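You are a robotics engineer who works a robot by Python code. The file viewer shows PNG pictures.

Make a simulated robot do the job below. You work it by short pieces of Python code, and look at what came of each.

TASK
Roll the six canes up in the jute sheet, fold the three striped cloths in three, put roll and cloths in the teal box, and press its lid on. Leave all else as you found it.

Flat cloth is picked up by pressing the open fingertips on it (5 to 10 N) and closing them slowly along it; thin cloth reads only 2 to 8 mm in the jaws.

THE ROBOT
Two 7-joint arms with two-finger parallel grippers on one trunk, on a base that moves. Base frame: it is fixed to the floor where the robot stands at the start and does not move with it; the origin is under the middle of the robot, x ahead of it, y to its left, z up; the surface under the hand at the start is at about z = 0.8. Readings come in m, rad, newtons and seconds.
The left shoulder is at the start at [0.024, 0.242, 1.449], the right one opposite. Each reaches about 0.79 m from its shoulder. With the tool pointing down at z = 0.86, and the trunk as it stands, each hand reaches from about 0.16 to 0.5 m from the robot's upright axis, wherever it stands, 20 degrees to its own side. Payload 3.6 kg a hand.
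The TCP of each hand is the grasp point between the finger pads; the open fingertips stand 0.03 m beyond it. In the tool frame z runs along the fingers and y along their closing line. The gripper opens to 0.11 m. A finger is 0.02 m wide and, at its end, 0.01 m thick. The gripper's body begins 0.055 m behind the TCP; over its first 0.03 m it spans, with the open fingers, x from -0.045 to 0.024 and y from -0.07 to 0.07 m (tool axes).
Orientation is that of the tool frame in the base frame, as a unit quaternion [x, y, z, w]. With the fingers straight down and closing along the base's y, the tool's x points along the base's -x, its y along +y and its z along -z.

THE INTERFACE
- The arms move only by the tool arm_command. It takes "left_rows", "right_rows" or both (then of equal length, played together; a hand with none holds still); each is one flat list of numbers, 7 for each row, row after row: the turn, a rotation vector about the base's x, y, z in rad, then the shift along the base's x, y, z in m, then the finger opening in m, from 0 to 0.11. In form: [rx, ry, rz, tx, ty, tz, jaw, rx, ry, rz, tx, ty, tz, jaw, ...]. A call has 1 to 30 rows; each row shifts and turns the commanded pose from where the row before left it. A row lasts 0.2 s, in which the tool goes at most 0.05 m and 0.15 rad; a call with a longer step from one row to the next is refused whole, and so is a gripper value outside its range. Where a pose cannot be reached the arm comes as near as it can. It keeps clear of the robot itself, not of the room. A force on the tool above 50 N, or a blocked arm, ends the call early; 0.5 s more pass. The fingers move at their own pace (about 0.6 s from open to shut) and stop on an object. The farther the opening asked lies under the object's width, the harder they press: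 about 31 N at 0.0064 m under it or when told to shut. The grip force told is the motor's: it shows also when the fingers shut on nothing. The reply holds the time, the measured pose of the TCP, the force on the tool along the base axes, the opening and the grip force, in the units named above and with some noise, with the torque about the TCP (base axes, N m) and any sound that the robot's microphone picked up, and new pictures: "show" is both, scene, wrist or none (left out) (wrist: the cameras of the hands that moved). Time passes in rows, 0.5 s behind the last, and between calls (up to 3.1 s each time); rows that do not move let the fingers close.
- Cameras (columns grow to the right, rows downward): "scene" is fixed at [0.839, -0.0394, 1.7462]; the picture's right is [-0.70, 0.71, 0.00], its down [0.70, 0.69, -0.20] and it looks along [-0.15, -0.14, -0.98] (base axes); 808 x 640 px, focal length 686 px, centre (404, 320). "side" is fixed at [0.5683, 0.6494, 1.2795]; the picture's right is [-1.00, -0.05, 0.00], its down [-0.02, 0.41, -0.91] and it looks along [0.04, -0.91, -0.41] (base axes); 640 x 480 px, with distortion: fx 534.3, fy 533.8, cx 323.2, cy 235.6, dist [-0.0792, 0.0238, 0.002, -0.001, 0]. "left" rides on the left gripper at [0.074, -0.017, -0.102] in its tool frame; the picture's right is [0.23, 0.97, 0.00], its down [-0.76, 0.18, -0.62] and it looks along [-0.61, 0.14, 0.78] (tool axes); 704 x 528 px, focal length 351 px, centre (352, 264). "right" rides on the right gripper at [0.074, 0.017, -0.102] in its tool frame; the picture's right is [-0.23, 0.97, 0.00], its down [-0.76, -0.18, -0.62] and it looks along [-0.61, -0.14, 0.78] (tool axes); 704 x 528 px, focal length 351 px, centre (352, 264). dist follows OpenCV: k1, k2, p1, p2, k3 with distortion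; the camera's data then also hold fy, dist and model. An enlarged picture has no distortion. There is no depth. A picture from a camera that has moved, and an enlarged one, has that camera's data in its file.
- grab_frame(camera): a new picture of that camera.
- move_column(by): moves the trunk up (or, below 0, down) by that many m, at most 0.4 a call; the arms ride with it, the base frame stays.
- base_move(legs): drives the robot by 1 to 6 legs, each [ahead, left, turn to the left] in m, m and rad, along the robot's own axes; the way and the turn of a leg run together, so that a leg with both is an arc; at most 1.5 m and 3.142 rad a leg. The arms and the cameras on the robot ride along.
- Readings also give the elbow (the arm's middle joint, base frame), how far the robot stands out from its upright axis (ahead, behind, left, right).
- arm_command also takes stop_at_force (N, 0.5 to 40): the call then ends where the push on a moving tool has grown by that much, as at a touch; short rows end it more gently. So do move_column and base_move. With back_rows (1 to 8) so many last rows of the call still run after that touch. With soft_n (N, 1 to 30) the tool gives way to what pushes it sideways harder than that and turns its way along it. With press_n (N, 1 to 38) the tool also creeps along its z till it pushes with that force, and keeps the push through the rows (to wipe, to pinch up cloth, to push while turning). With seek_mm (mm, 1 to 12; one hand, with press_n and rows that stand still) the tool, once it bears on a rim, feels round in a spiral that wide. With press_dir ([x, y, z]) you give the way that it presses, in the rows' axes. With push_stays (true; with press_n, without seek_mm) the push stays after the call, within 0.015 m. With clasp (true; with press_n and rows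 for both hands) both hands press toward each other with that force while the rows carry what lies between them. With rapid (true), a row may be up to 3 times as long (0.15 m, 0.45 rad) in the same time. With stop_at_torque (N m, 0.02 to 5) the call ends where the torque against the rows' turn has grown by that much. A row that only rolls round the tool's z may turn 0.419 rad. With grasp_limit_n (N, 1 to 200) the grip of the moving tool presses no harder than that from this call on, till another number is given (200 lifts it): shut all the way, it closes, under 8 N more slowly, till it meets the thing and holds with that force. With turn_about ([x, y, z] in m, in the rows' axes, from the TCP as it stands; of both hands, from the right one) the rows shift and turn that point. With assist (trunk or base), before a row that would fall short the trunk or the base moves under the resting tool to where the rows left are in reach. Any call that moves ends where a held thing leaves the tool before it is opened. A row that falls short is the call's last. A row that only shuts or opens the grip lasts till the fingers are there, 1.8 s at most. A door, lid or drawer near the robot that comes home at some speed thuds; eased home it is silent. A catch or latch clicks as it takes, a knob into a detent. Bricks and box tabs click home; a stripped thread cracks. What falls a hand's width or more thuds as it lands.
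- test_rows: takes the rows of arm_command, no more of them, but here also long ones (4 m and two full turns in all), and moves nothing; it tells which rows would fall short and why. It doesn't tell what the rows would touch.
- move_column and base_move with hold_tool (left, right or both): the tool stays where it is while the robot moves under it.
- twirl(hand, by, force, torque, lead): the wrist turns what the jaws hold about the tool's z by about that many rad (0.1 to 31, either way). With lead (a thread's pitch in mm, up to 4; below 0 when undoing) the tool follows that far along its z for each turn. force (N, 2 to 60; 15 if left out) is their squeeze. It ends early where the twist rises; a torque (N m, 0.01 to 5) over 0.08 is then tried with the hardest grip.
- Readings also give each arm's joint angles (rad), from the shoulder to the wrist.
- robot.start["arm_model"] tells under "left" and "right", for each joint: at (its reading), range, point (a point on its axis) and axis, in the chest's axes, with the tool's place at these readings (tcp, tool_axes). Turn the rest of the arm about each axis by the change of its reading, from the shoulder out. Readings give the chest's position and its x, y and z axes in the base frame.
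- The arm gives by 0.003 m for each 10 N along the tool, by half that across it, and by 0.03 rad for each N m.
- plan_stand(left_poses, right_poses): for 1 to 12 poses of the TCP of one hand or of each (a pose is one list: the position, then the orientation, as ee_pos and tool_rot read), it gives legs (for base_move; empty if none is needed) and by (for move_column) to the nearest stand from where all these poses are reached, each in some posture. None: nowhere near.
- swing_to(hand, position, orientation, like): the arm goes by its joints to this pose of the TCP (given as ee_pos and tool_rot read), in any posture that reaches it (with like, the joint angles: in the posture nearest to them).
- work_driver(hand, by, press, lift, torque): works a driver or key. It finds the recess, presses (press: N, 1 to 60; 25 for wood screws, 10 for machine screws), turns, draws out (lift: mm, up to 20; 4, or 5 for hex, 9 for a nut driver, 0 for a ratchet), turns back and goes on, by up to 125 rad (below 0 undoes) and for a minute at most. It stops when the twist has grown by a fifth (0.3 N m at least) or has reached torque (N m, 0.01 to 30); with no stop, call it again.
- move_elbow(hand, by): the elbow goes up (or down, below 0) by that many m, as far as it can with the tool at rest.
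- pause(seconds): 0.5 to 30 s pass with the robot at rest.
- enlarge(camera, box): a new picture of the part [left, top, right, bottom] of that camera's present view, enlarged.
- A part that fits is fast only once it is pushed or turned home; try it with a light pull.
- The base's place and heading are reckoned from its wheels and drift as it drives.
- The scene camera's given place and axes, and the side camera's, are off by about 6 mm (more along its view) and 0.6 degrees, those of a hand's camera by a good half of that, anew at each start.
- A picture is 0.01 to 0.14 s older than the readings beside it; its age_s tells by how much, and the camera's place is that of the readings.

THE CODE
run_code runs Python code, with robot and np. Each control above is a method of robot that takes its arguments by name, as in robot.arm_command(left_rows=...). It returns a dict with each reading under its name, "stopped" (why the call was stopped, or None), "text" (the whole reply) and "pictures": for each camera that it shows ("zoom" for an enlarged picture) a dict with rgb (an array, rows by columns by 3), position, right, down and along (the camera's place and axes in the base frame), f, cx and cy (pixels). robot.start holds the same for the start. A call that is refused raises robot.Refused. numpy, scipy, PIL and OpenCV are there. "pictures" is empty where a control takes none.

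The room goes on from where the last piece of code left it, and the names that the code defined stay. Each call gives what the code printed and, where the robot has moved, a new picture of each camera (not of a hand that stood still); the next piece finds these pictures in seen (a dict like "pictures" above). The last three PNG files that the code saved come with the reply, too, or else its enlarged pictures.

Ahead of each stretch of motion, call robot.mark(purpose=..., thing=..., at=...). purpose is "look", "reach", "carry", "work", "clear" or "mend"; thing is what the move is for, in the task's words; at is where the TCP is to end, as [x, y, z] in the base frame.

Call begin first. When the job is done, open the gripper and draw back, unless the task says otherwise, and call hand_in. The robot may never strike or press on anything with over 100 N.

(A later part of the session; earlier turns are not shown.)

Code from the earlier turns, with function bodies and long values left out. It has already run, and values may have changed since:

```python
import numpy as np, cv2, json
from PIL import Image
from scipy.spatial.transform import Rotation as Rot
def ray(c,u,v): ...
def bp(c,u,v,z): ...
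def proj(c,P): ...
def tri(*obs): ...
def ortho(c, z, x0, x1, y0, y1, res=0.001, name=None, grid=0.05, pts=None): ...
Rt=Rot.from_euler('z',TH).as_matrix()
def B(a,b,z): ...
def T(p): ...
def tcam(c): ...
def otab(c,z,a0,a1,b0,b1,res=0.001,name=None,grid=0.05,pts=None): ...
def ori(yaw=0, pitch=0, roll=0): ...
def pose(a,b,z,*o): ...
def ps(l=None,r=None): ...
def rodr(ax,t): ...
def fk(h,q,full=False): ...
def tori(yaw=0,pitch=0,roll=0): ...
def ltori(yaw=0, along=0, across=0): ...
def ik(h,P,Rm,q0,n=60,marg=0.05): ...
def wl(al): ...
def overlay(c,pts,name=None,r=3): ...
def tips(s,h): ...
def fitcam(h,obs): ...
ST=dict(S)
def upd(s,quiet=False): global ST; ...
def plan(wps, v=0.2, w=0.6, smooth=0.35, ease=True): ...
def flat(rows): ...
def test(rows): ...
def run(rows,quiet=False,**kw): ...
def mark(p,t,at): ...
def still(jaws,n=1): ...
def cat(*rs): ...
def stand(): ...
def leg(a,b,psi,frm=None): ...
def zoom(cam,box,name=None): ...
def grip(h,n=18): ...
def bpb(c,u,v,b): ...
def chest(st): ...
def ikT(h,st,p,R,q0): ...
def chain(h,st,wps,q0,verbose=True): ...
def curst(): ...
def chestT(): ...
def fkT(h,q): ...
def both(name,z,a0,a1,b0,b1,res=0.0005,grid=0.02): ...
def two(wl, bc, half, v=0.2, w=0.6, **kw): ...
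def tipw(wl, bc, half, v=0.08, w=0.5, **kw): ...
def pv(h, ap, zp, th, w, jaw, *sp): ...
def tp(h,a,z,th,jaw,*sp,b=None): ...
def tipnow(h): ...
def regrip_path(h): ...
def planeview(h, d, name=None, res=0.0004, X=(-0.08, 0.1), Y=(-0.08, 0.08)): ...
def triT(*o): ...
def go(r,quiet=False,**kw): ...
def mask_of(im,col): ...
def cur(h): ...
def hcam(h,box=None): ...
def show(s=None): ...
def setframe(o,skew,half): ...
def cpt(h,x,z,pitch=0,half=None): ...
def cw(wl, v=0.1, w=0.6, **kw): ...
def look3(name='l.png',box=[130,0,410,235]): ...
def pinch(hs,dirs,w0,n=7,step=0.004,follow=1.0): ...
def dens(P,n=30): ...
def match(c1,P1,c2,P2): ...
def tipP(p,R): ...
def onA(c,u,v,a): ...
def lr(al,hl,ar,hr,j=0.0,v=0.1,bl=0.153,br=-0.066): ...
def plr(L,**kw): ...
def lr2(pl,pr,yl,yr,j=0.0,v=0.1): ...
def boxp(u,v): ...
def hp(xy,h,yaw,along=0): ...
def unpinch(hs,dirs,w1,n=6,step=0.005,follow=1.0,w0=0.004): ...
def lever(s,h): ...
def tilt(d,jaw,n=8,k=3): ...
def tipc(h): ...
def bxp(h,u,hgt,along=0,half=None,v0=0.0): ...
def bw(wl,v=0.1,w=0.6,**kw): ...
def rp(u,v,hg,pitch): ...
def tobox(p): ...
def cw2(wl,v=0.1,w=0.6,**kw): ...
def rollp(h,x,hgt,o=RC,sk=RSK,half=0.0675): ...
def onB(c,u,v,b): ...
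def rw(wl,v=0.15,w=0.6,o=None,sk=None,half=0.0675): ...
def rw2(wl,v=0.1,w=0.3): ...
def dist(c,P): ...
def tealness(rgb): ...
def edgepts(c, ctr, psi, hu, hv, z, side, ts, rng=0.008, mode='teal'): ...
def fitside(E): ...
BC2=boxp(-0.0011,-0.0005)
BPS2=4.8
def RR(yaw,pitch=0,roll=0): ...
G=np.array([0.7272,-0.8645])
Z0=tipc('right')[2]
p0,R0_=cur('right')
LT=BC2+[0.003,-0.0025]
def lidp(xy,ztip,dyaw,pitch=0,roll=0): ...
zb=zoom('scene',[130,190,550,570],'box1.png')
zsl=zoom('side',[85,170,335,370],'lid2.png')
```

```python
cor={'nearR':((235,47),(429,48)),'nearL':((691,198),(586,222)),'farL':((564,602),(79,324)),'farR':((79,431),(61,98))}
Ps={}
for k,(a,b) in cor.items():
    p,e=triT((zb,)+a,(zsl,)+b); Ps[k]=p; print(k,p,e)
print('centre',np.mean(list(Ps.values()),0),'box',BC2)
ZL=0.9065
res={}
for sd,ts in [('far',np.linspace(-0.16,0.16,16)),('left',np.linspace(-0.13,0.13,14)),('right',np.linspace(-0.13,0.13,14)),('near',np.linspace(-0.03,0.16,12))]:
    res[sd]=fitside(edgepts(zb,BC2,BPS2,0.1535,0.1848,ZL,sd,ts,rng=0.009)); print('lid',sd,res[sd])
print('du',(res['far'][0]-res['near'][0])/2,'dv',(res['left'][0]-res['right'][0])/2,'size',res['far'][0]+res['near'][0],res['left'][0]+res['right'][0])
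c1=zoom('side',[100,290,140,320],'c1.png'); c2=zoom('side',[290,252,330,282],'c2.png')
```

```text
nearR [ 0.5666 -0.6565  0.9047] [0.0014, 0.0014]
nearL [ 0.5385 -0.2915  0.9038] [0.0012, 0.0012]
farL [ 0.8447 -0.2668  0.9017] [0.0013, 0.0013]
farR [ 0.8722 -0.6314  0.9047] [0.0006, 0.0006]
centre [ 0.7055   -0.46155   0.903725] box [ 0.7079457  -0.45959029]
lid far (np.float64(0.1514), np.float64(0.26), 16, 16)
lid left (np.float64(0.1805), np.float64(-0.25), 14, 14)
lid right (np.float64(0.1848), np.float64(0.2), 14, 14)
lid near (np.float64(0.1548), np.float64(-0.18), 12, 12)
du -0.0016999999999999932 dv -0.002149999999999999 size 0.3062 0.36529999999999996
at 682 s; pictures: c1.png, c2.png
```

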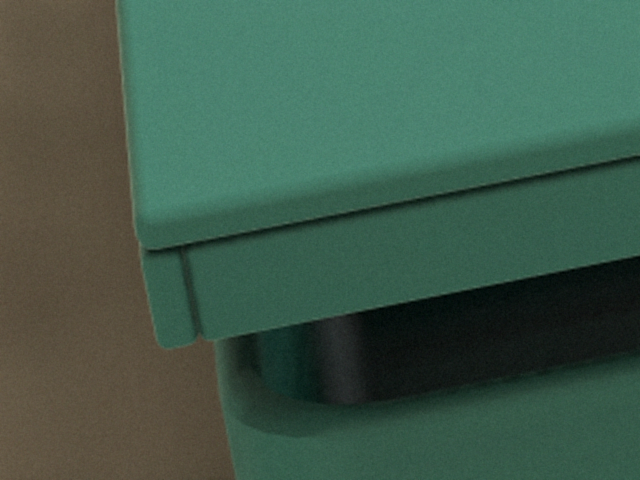

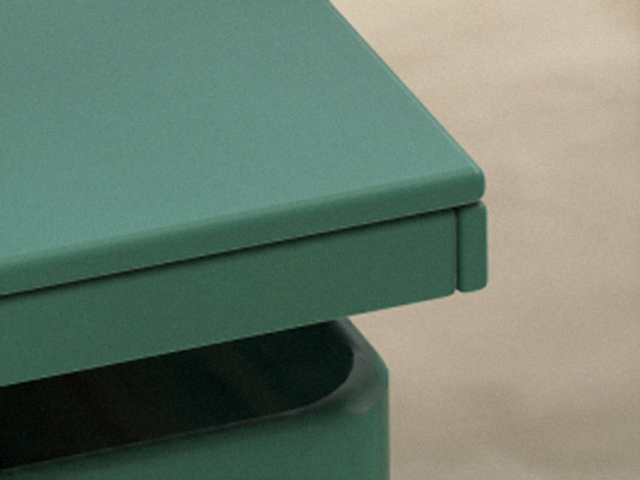

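```python
def lidmeas(ZL):
    zb=zoom('scene',[130,190,550,570]); res={}
    for sd,ts in [('far',np.linspace(-0.16,0.16,16)),('left',np.linspace(-0.13,0.13,14)),('right',np.linspace(-0.13,0.13,14)),('near',np.linspace(-0.03,0.16,12))]:
        res[sd]=fitside(edgepts(zb,BC2,BPS2,0.1535,0.1835,ZL,sd,ts,rng=0.009))
    du=(res['far'][0]-res['near'][0])/2; dv=(res['left'][0]-res['right'][0])/2; dp=(-res['far'][1]+res['left'][1]-res['right'][1]+res['near'][1])/4
    print('du %.4f dv %.4f dpsi %.2f size %.4f %.4f'%(du,dv,dp,res['far'][0]+res['near'][0],res['left'][0]+res['right'][0])); return du,dv,dp,zb
du,dv,dp,_=lidmeas(0.9035)
cs,sn=np.cos(np.radians(BPS2)),np.sin(np.radians(BPS2))
LT=tipc('right')[:2]-np.array([cs*du-sn*dv,sn*du+cs*dv]); 
x=cur('right')[1]*R0_.inv(); DY=np.degrees(x.as_rotvec()[2])-dp+0.02; print(LT,DY,np.degrees(x.as_rotvec()))
mark('work','lid',[LT[0],LT[1],0.91])
s=go(plan({'right':[lidp(LT,0.8935,DY)+(0.0,0.02)]}))
du,dv,dp,zb=lidmeas(tipc('right')[2]+0.0006)
c1=zoom('side',[100,295,140,325]); c2=zoom('side',[290,256,330,286]); Image.fromarray(np.hstack([c1['rgb'],c2['rgb']])).save('c12.png')
```

```text
du -0.0019 dv -0.0026 dpsi -0.22 size 0.3073 0.3666
[ 0.71248302 -0.45821873] 4.724521589276462 [0.08490026 0.13083499 4.48202159]
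t 683.6 stopped: None
  left tip [ 0.4306 -0.0812  0.9589] z [ 0.01  0.03 -1.  ] yaw -85.0 w 0.0777 g 0.1 F [0.4 0.1 0.3] q [ 1.84  1.27 -1.37  2.15  2.48 -2.23  0.12] el [0.21 0.08 1.12]
  right tip [ 0.7119 -0.4593  0.8941] z [ 0.   -0.03 -1.  ] yaw 95.0 w 0.0351 g 31.0 F [-0.9  0.9 -3.7] q [ 1.76 -0.04 -1.38  0.56  2.05 -2.04 -0.29] el [ 0.46 -0.63  1.1 ]
   stops so far: 1
du -0.0010 dv -0.0006 dpsi -0.19 size 0.3073 0.3667
at 684 s; pictures: scene, right, side, c12.png
```

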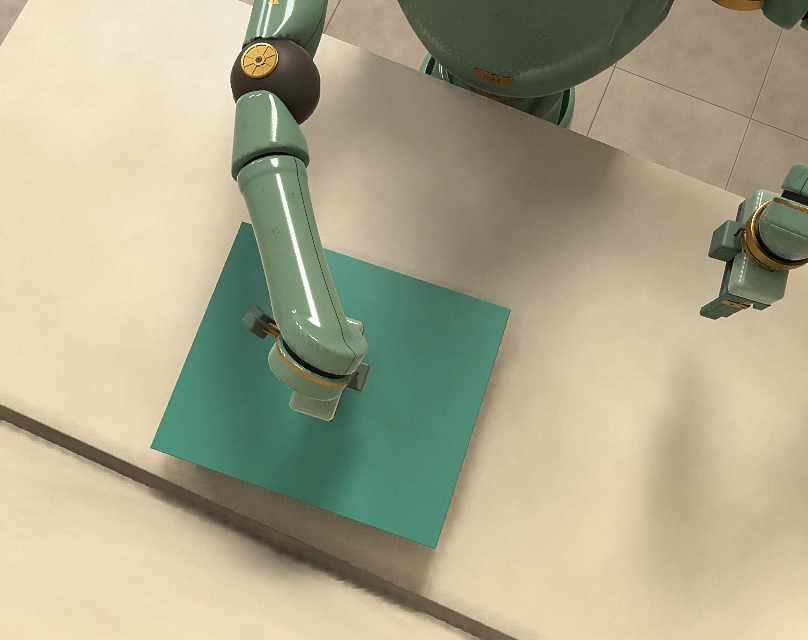

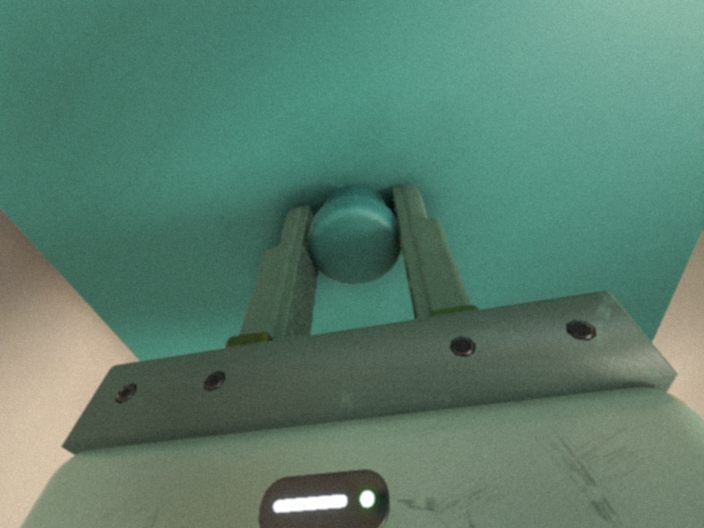

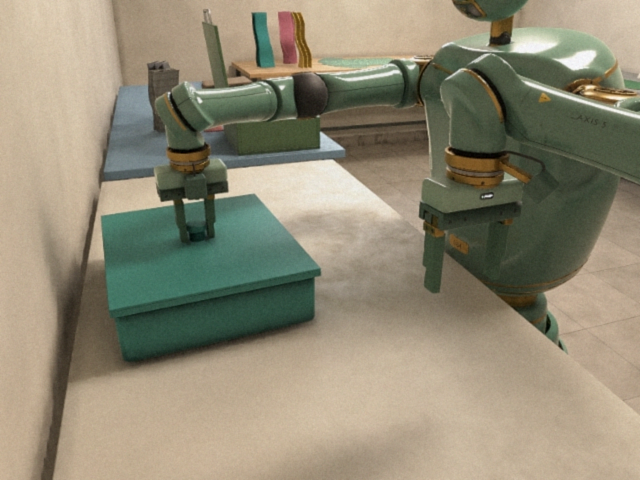

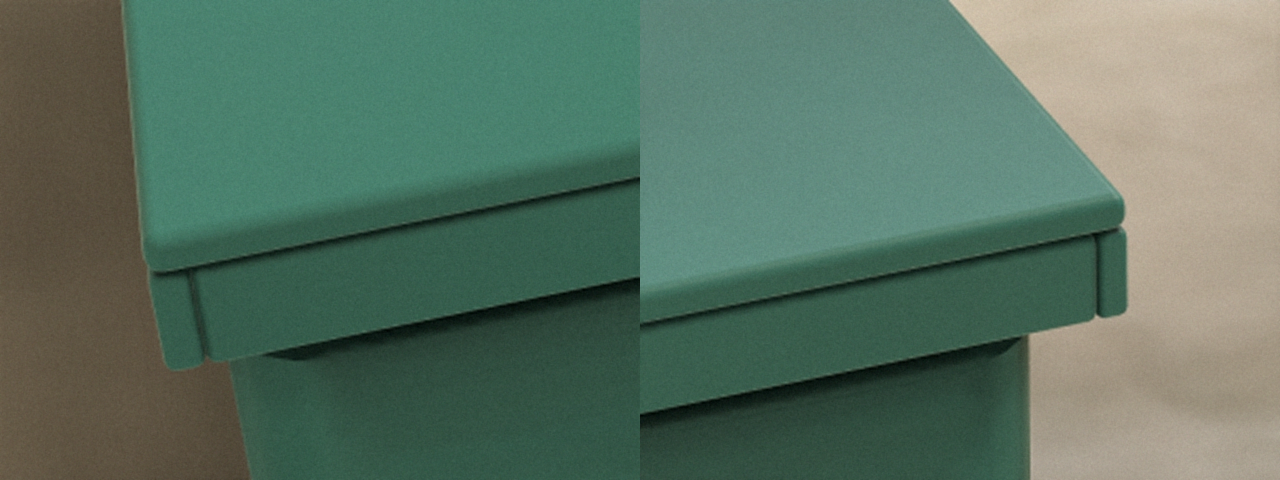

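```python
def rel(d,dyaw=0,jaw=0.0): return list(np.array([0,0,np.radians(dyaw)]))+list(Rt@np.array(d,float))+[jaw]
rows={'right':np.array([rel([0.0008,0.0006,-0.001],0.22),rel([0,0,-0.001])]+[rel([0,0,-0.0015])]*10)}
s=run(rows,stop_at_force=7); print(ST['right_torque'],T(ST['right_torque']))
du,dv,dp,zb=lidmeas(tipc('right')[2]+0.0006)
c1=zoom('side',[100,298,140,328]); c2=zoom('side',[290,259,330,289]); Image.fromarray(np.hstack([c1['rgb'],c2['rgb']])).save('c12.png')
```

```text
t 686.5 stopped: stopped in row 12 (right hand): the force on the tool changed by as much as was asked; the commanded pose now lies on the row's line, as far along as the tool got
  left tip [ 0.4304 -0.0811  0.9589] z [ 0.01  0.03 -1.  ] yaw -85.0 w 0.0777 g 0.1 F [ 0.2 -0.3  0.4] q [ 1.84  1.27 -1.37  2.15  2.48 -2.23  0.12] el [0.21 0.08 1.12]
  right tip [ 0.7127 -0.4582  0.8828] z [ 0.01 -0.03 -1.  ] yaw 95.6 w 0.0351 g 30.8 F [-0.2  1.1 -2.8] q [ 1.74 -0.05 -1.38  0.56  2.02 -2.01 -0.32] el [ 0.46 -0.62  1.1 ]
   stops so far: 1 | stopped in row 12 (right hand): the force on the tool changed by as much as was asked; the commanded pose now lies on the row's line, as far along as the tool got
[-0.01, -0.28, 0.02] [-0.11012864 -0.25762702  0.02      ]
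du -0.0001 dv -0.0002 dpsi 0.26 size 0.3072 0.3668
at 686 s; pictures: scene, right, side, c12.png
```

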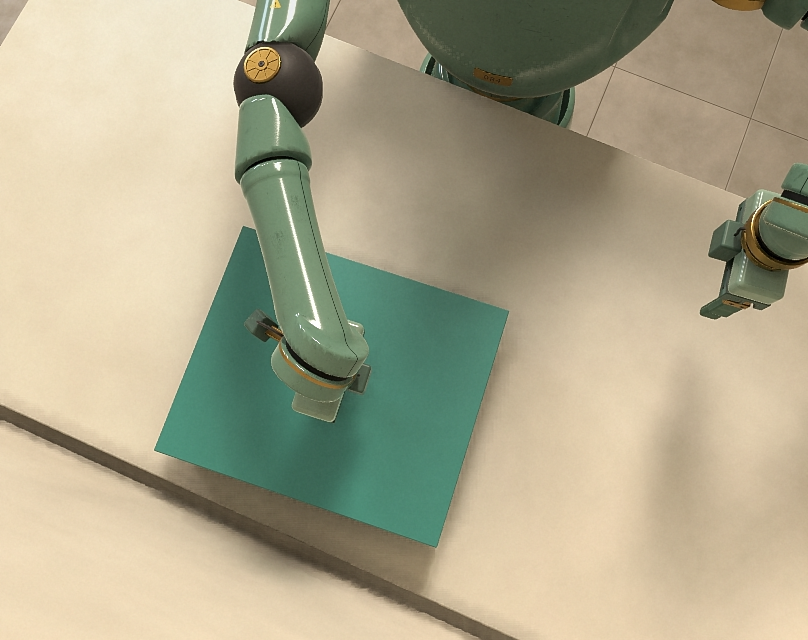

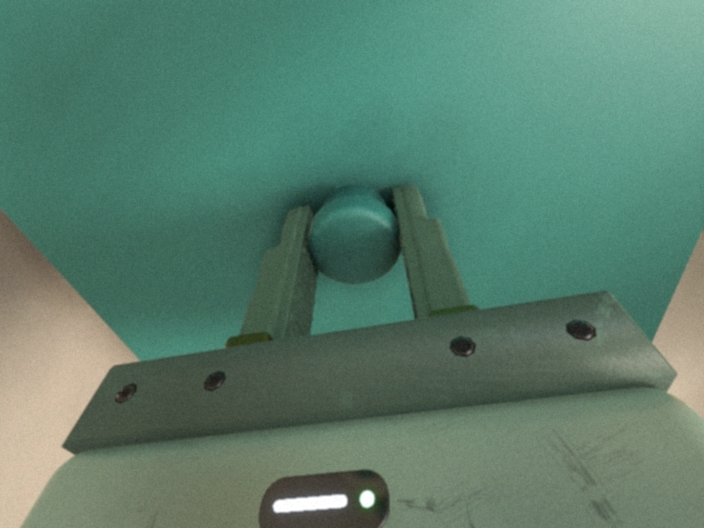

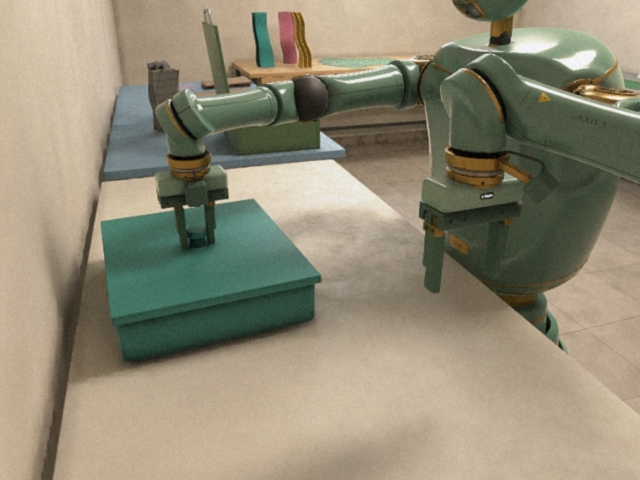

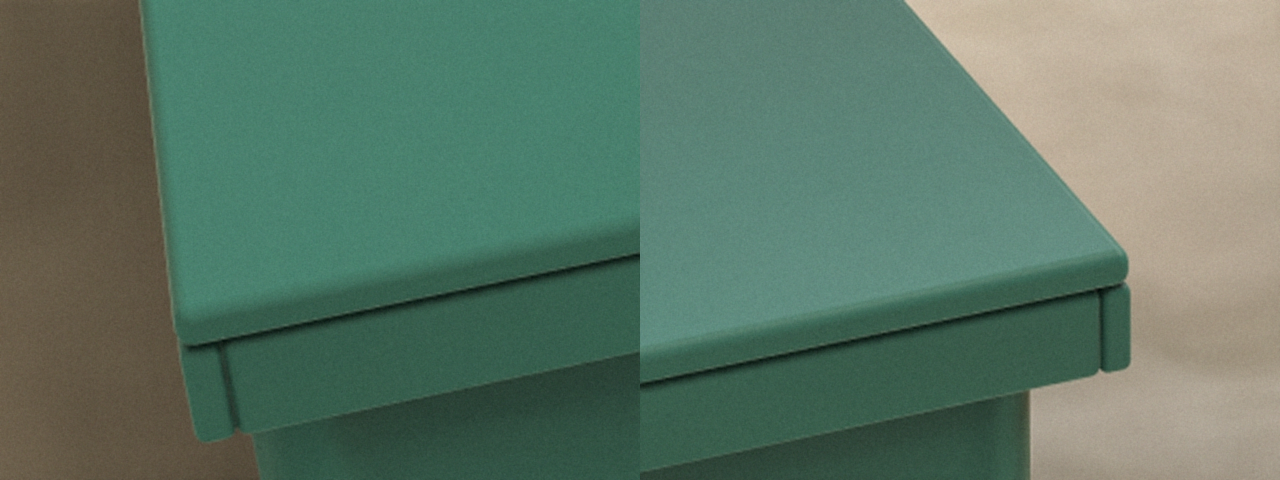

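```python
mark('work','lid',[LT[0],LT[1],0.908])
s=run({'right':np.array([rel([0,0,0],-0.1)]+[rel([0,0,0])]*9)},press_n=30,press_dir=[0,0,-1]); print(s['text'][-600:]); print(T(ST['right_torque']))
du,dv,dp,zb=lidmeas(0.881)
c1=zoom('side',[100,300,140,330]); c2=zoom('side',[290,261,330,291]); Image.fromarray(np.hstack([c1['rgb'],c2['rgb']])).save('c12.png')
```

```text
t 688.6 stopped: None
  left tip [ 0.4287 -0.0813  0.9592] z [ 0.01  0.03 -1.  ] yaw -85.0 w 0.0777 g 0.2 F [ 0.6 -0.2  0.6] q [ 1.84  1.27 -1.37  2.15  2.48 -2.23  0.12] el [0.21 0.08 1.12]
  right tip [ 0.7128 -0.4579  0.8813] z [ 0.01 -0.03 -1.  ] yaw 95.6 w 0.0351 g 31.2 F [ 3.3 -0.1 25. ] q [ 1.74 -0.06 -1.38  0.53  2.   -2.   -0.34] el [ 0.46 -0.62  1.1 ]
   heard: snap | stops so far: 1
[3.1, 1.1, 25.0]
right_mean force: [2.94, 2.25, 22.98]
right_torque: [-0.14, 0.18, 0.05]
right_width: 0.0351
right_finger_force: 31.2
right_joint angles: [1.738, -0.059, -1.375, 0.531, 2.005, -1.997, -0.339]
right_elbow: [0.6529, -0.4141, 1.0968]
right joints allow a turn about the tool's z of: [3.491, -2.618]
trunk travel left (down, up): [-0.226, 0.537]
robot x, y, heading: [0.2007, -0.4198, 0.452]
stands out: [0.72, 0.32, 0.6, 0.3]
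chest position: [0.2705, -0.385, 1.113]
chest axes: [[0.8751, 0.4308, -0.2205], [-0.4417, 0.8971, -0.0004], [0.1977, 0.0977, 0.9754]]
heard: snap
stops so far: 1
[-0.06581407  0.21833119  0.05      ]
du -0.0002 dv -0.0000 dpsi 0.26 size 0.3078 0.3673
at 689 s; pictures: scene, side, c12.png
```

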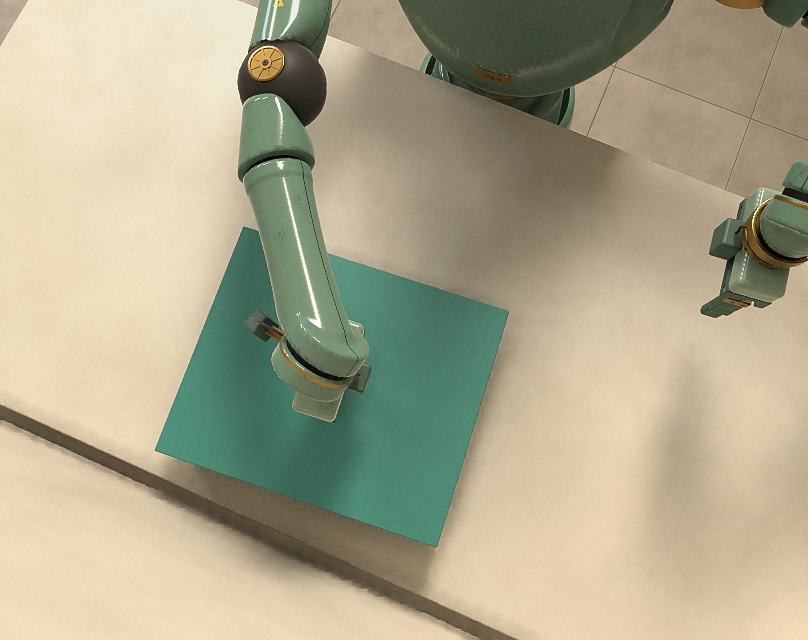

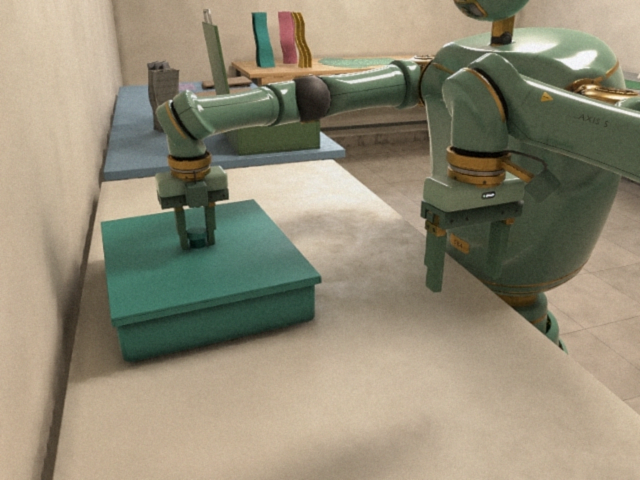

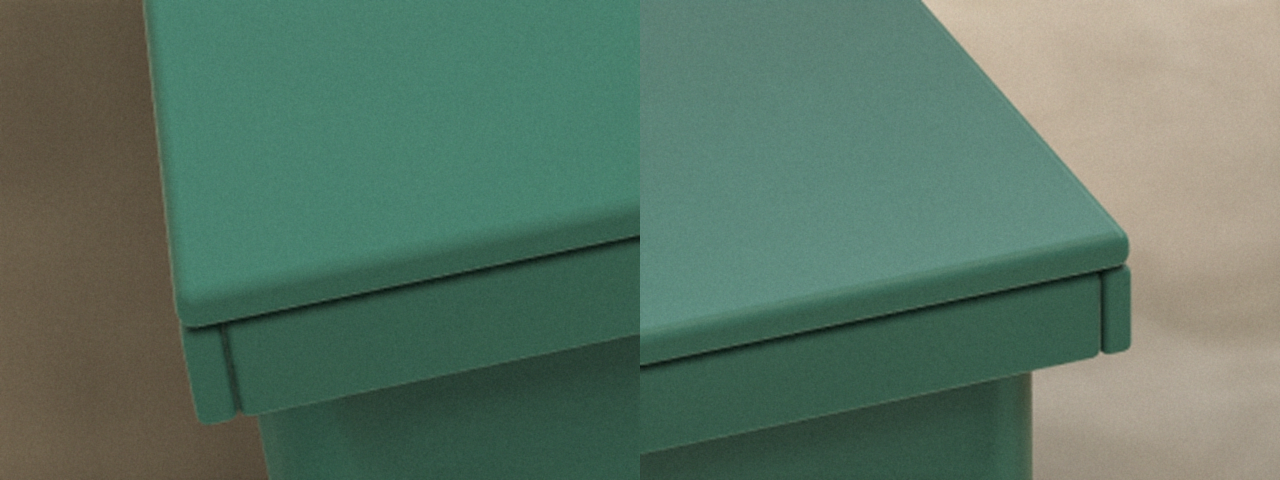

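```python
s=upd(robot.pause(seconds=0.5))
```

```text
t 689.1 stopped: None
  left tip [ 0.4287 -0.0812  0.9593] z [ 0.01  0.03 -1.  ] yaw -84.8 w 0.0777 g 0.0 F [ 0.6 -0.3  0.6] q [ 1.84  1.27 -1.37  2.15  2.48 -2.23  0.12] el [0.21 0.08 1.12]
  right tip [ 0.7128 -0.4579  0.8813] z [ 0.01 -0.03 -1.  ] yaw 95.6 w 0.0351 g 30.9 F [ 2.9  0.5 24.5] q [ 1.74 -0.06 -1.38  0.53  2.   -2.   -0.34] el [ 0.46 -0.62  1.1 ]
   stops so far: 1
at 689 s; pictures: scene, side
```

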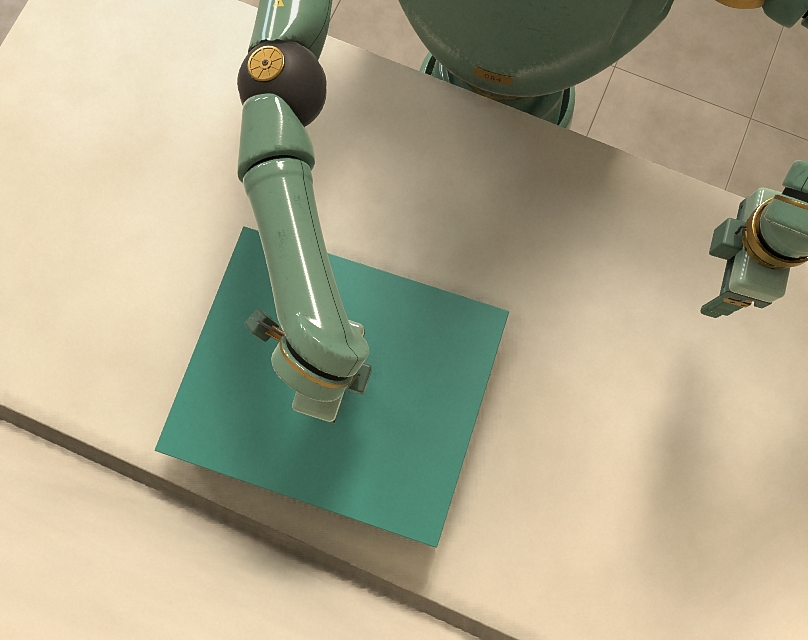

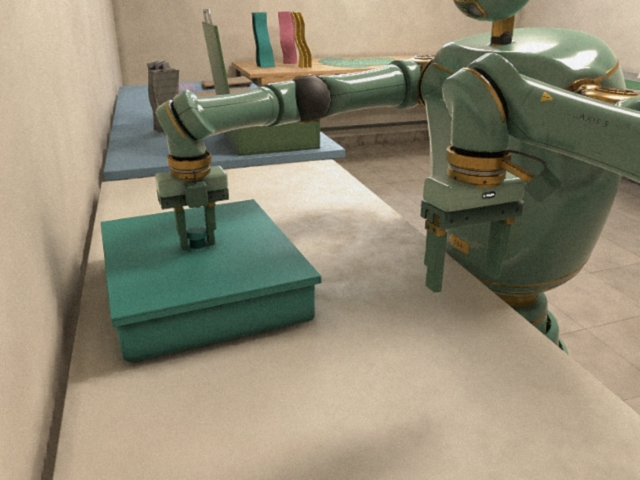

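```python
s=run({'right':np.array([rel([0,0,0.002])]*3)},quiet=True); f=T(ST['right_wrist_force'])[2]; print(tipc('right').round(4),f)
for i in range(5):
    if f<-7.0 or tipc('right')[2]>0.8865: break
    d=float(np.clip((f+8.5)*0.0003,0.001,0.005))
    s=run({'right':np.array([rel([0,0,d/2])]*2)},quiet=True); f=T(ST['right_wrist_force'])[2]; print(round(d,4),tipc('right').round(4),T(ST['right_wrist_force']).round(1),[l for l in s['text'].split('\n') if 'heard' in l])
c1=zoom('side',[100,300,180,370]); c2=zoom('side',[255,261,335,331]); Image.fromarray(np.hstack([c1['rgb'],c2['rgb']])).save('c12.png')
```

```text
[ 0.7128 -0.4579  0.8813] 14.4
0.005 [ 0.7127 -0.4579  0.8813] [-0.9 -0.1  3.5] []
0.0036 [ 0.7127 -0.4579  0.8813] [-3.1  0.4 -4.3] []
0.0013 [ 0.7129 -0.4579  0.8813] [-2.8  0.1 -5.7] []
0.001 [ 0.7138 -0.4581  0.8814] [ -1.2   0.6 -10. ] []
at 692 s; pictures: scene, side, c12.png
```

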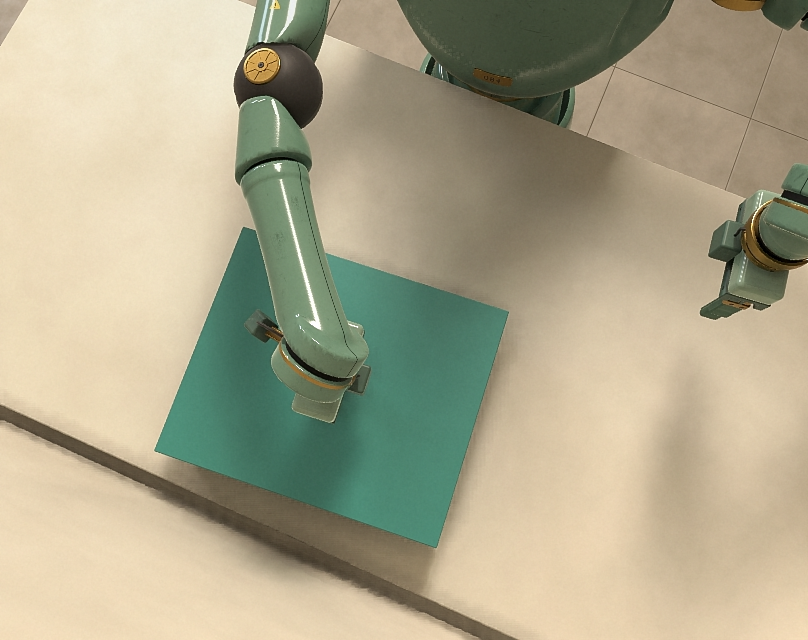

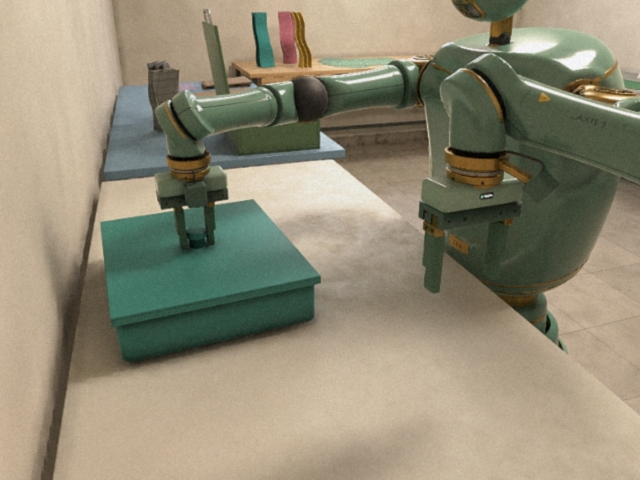

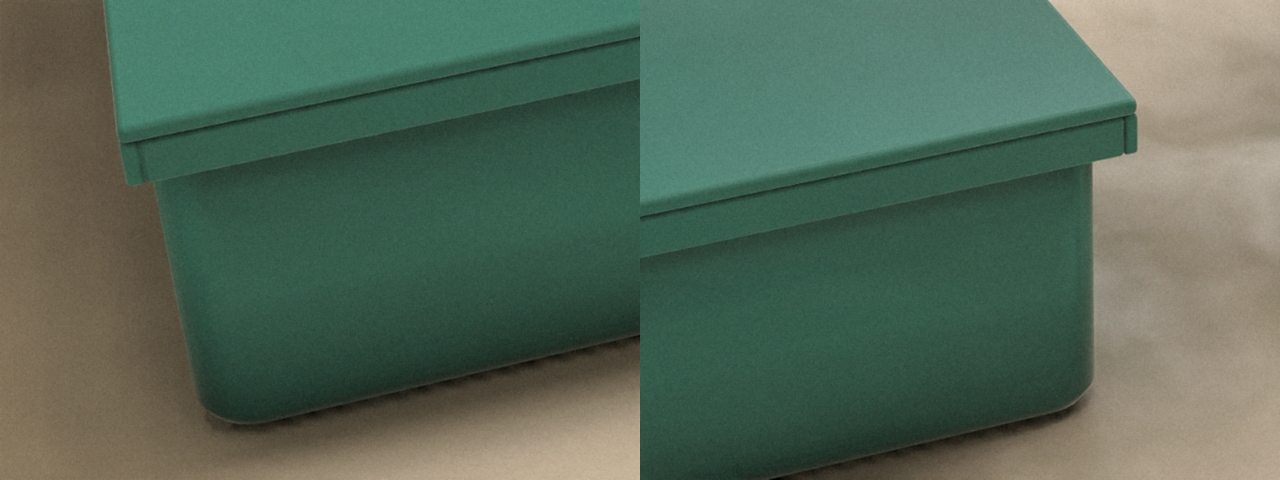

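```python
mark('clear','lid',[0.48,-0.70,1.03])
s=run({'right':np.array([rel([0,0,-0.0015]),rel([0,0,-0.0015]),rel([0,0,0],0,0.065)])},quiet=True)
print(ST['right_width'],T(ST['right_wrist_force']),[l for l in s['text'].split('\n') if 'heard' in l])
p,R=cur('right')
s=go(plan({'right':[(p+[0,0,0.055],R,0.07,0.1),(np.array([0.64,-0.53,1.01]),R,0.078,0.18),(np.array([0.46,-0.74,1.01]),R,0.078,0.2)]}))
du,dv,dp,zb=lidmeas(0.881); Image.fromarray(zb['rgb']).save('box1.png'); zsl=zoom('side',[85,170,335,370],'lid2.png')
s0=robot.start['pictures']['scene']['rgb']; Image.fromarray(np.hstack([s0,robot.grab_frame(camera='scene')['pictures']['scene']['rgb']])).save('cmp.png')
```

```text
0.065 [-0.09988766  0.57447581  2.        ] []
t 696.7 stopped: None
  left tip [ 0.4301 -0.0813  0.9588] z [ 0.01  0.03 -1.  ] yaw -85.0 w 0.0777 g 0.0 F [0.3 0.2 0.8] q [ 1.84  1.27 -1.37  2.15  2.48 -2.22  0.12] el [0.21 0.08 1.12]
  right tip [ 0.4608 -0.7403  0.9792] z [ 0.01 -0.03 -1.  ] yaw 95.1 w 0.079 g 0.0 F [-0.7  0.6  0.2] q [ 1.98  1.3  -1.42  2.24  2.63 -2.28  0.23] el [ 0.29 -0.98  1.13]
   stops so far: 1
du 0.0003 dv -0.0005 dpsi 0.25 size 0.3078 0.3674
at 697 s; pictures: scene, right, side, box1.png, lid2.png, cmp.png
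```

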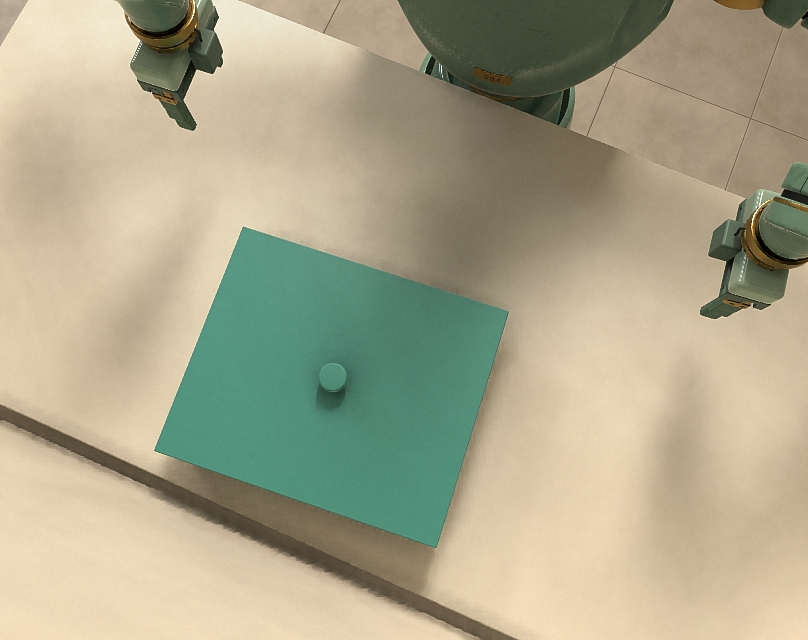

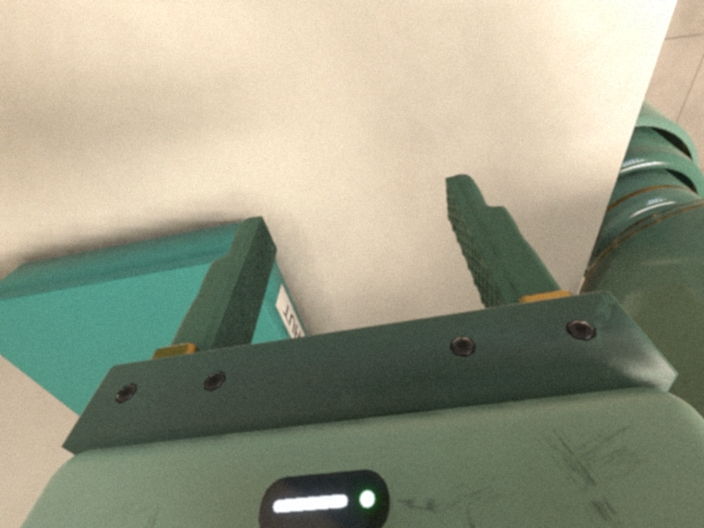

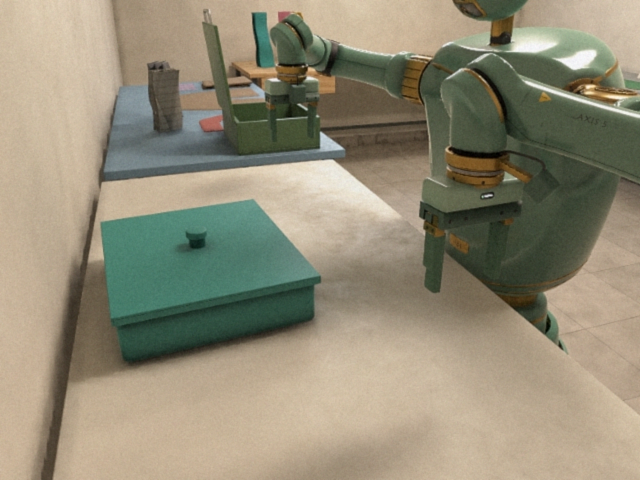

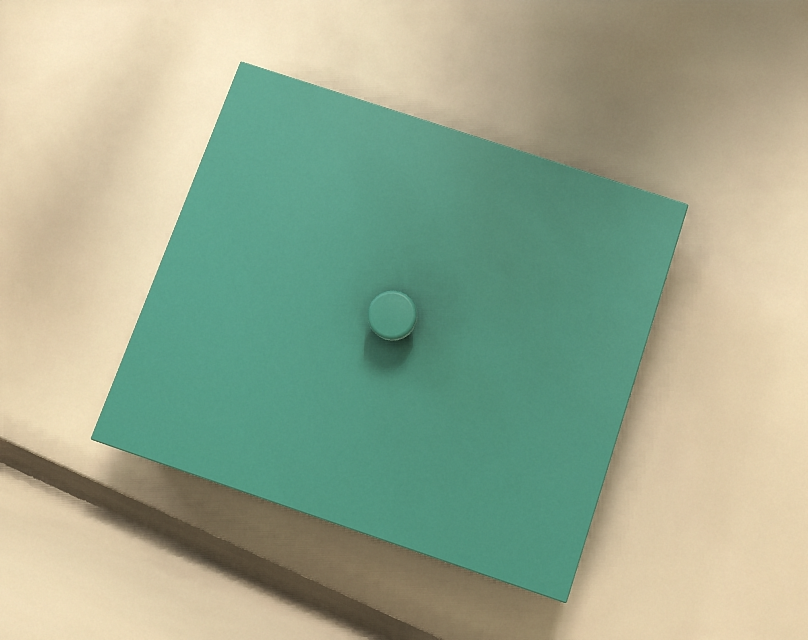

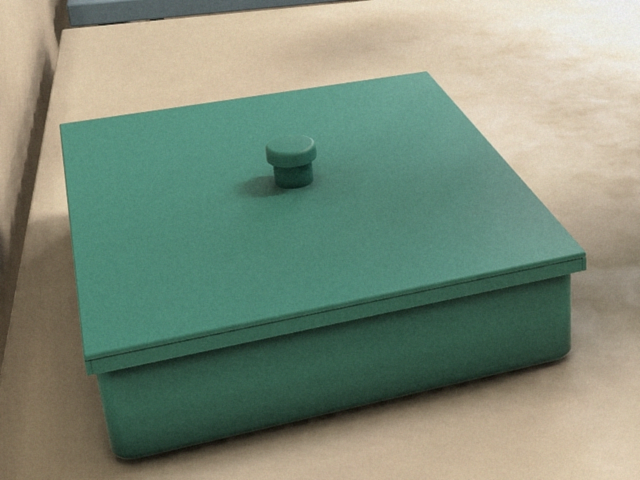

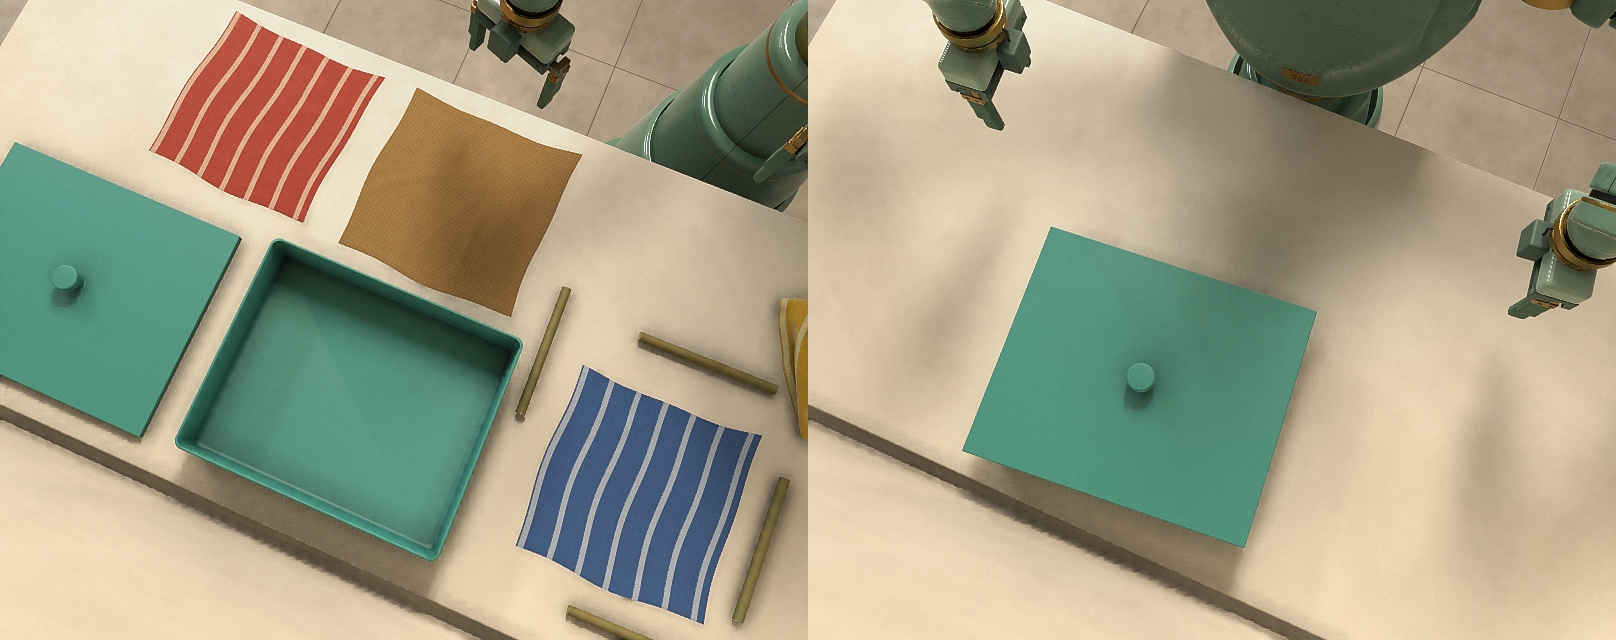

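Request:
hand_in()

```text
Handed in.
```

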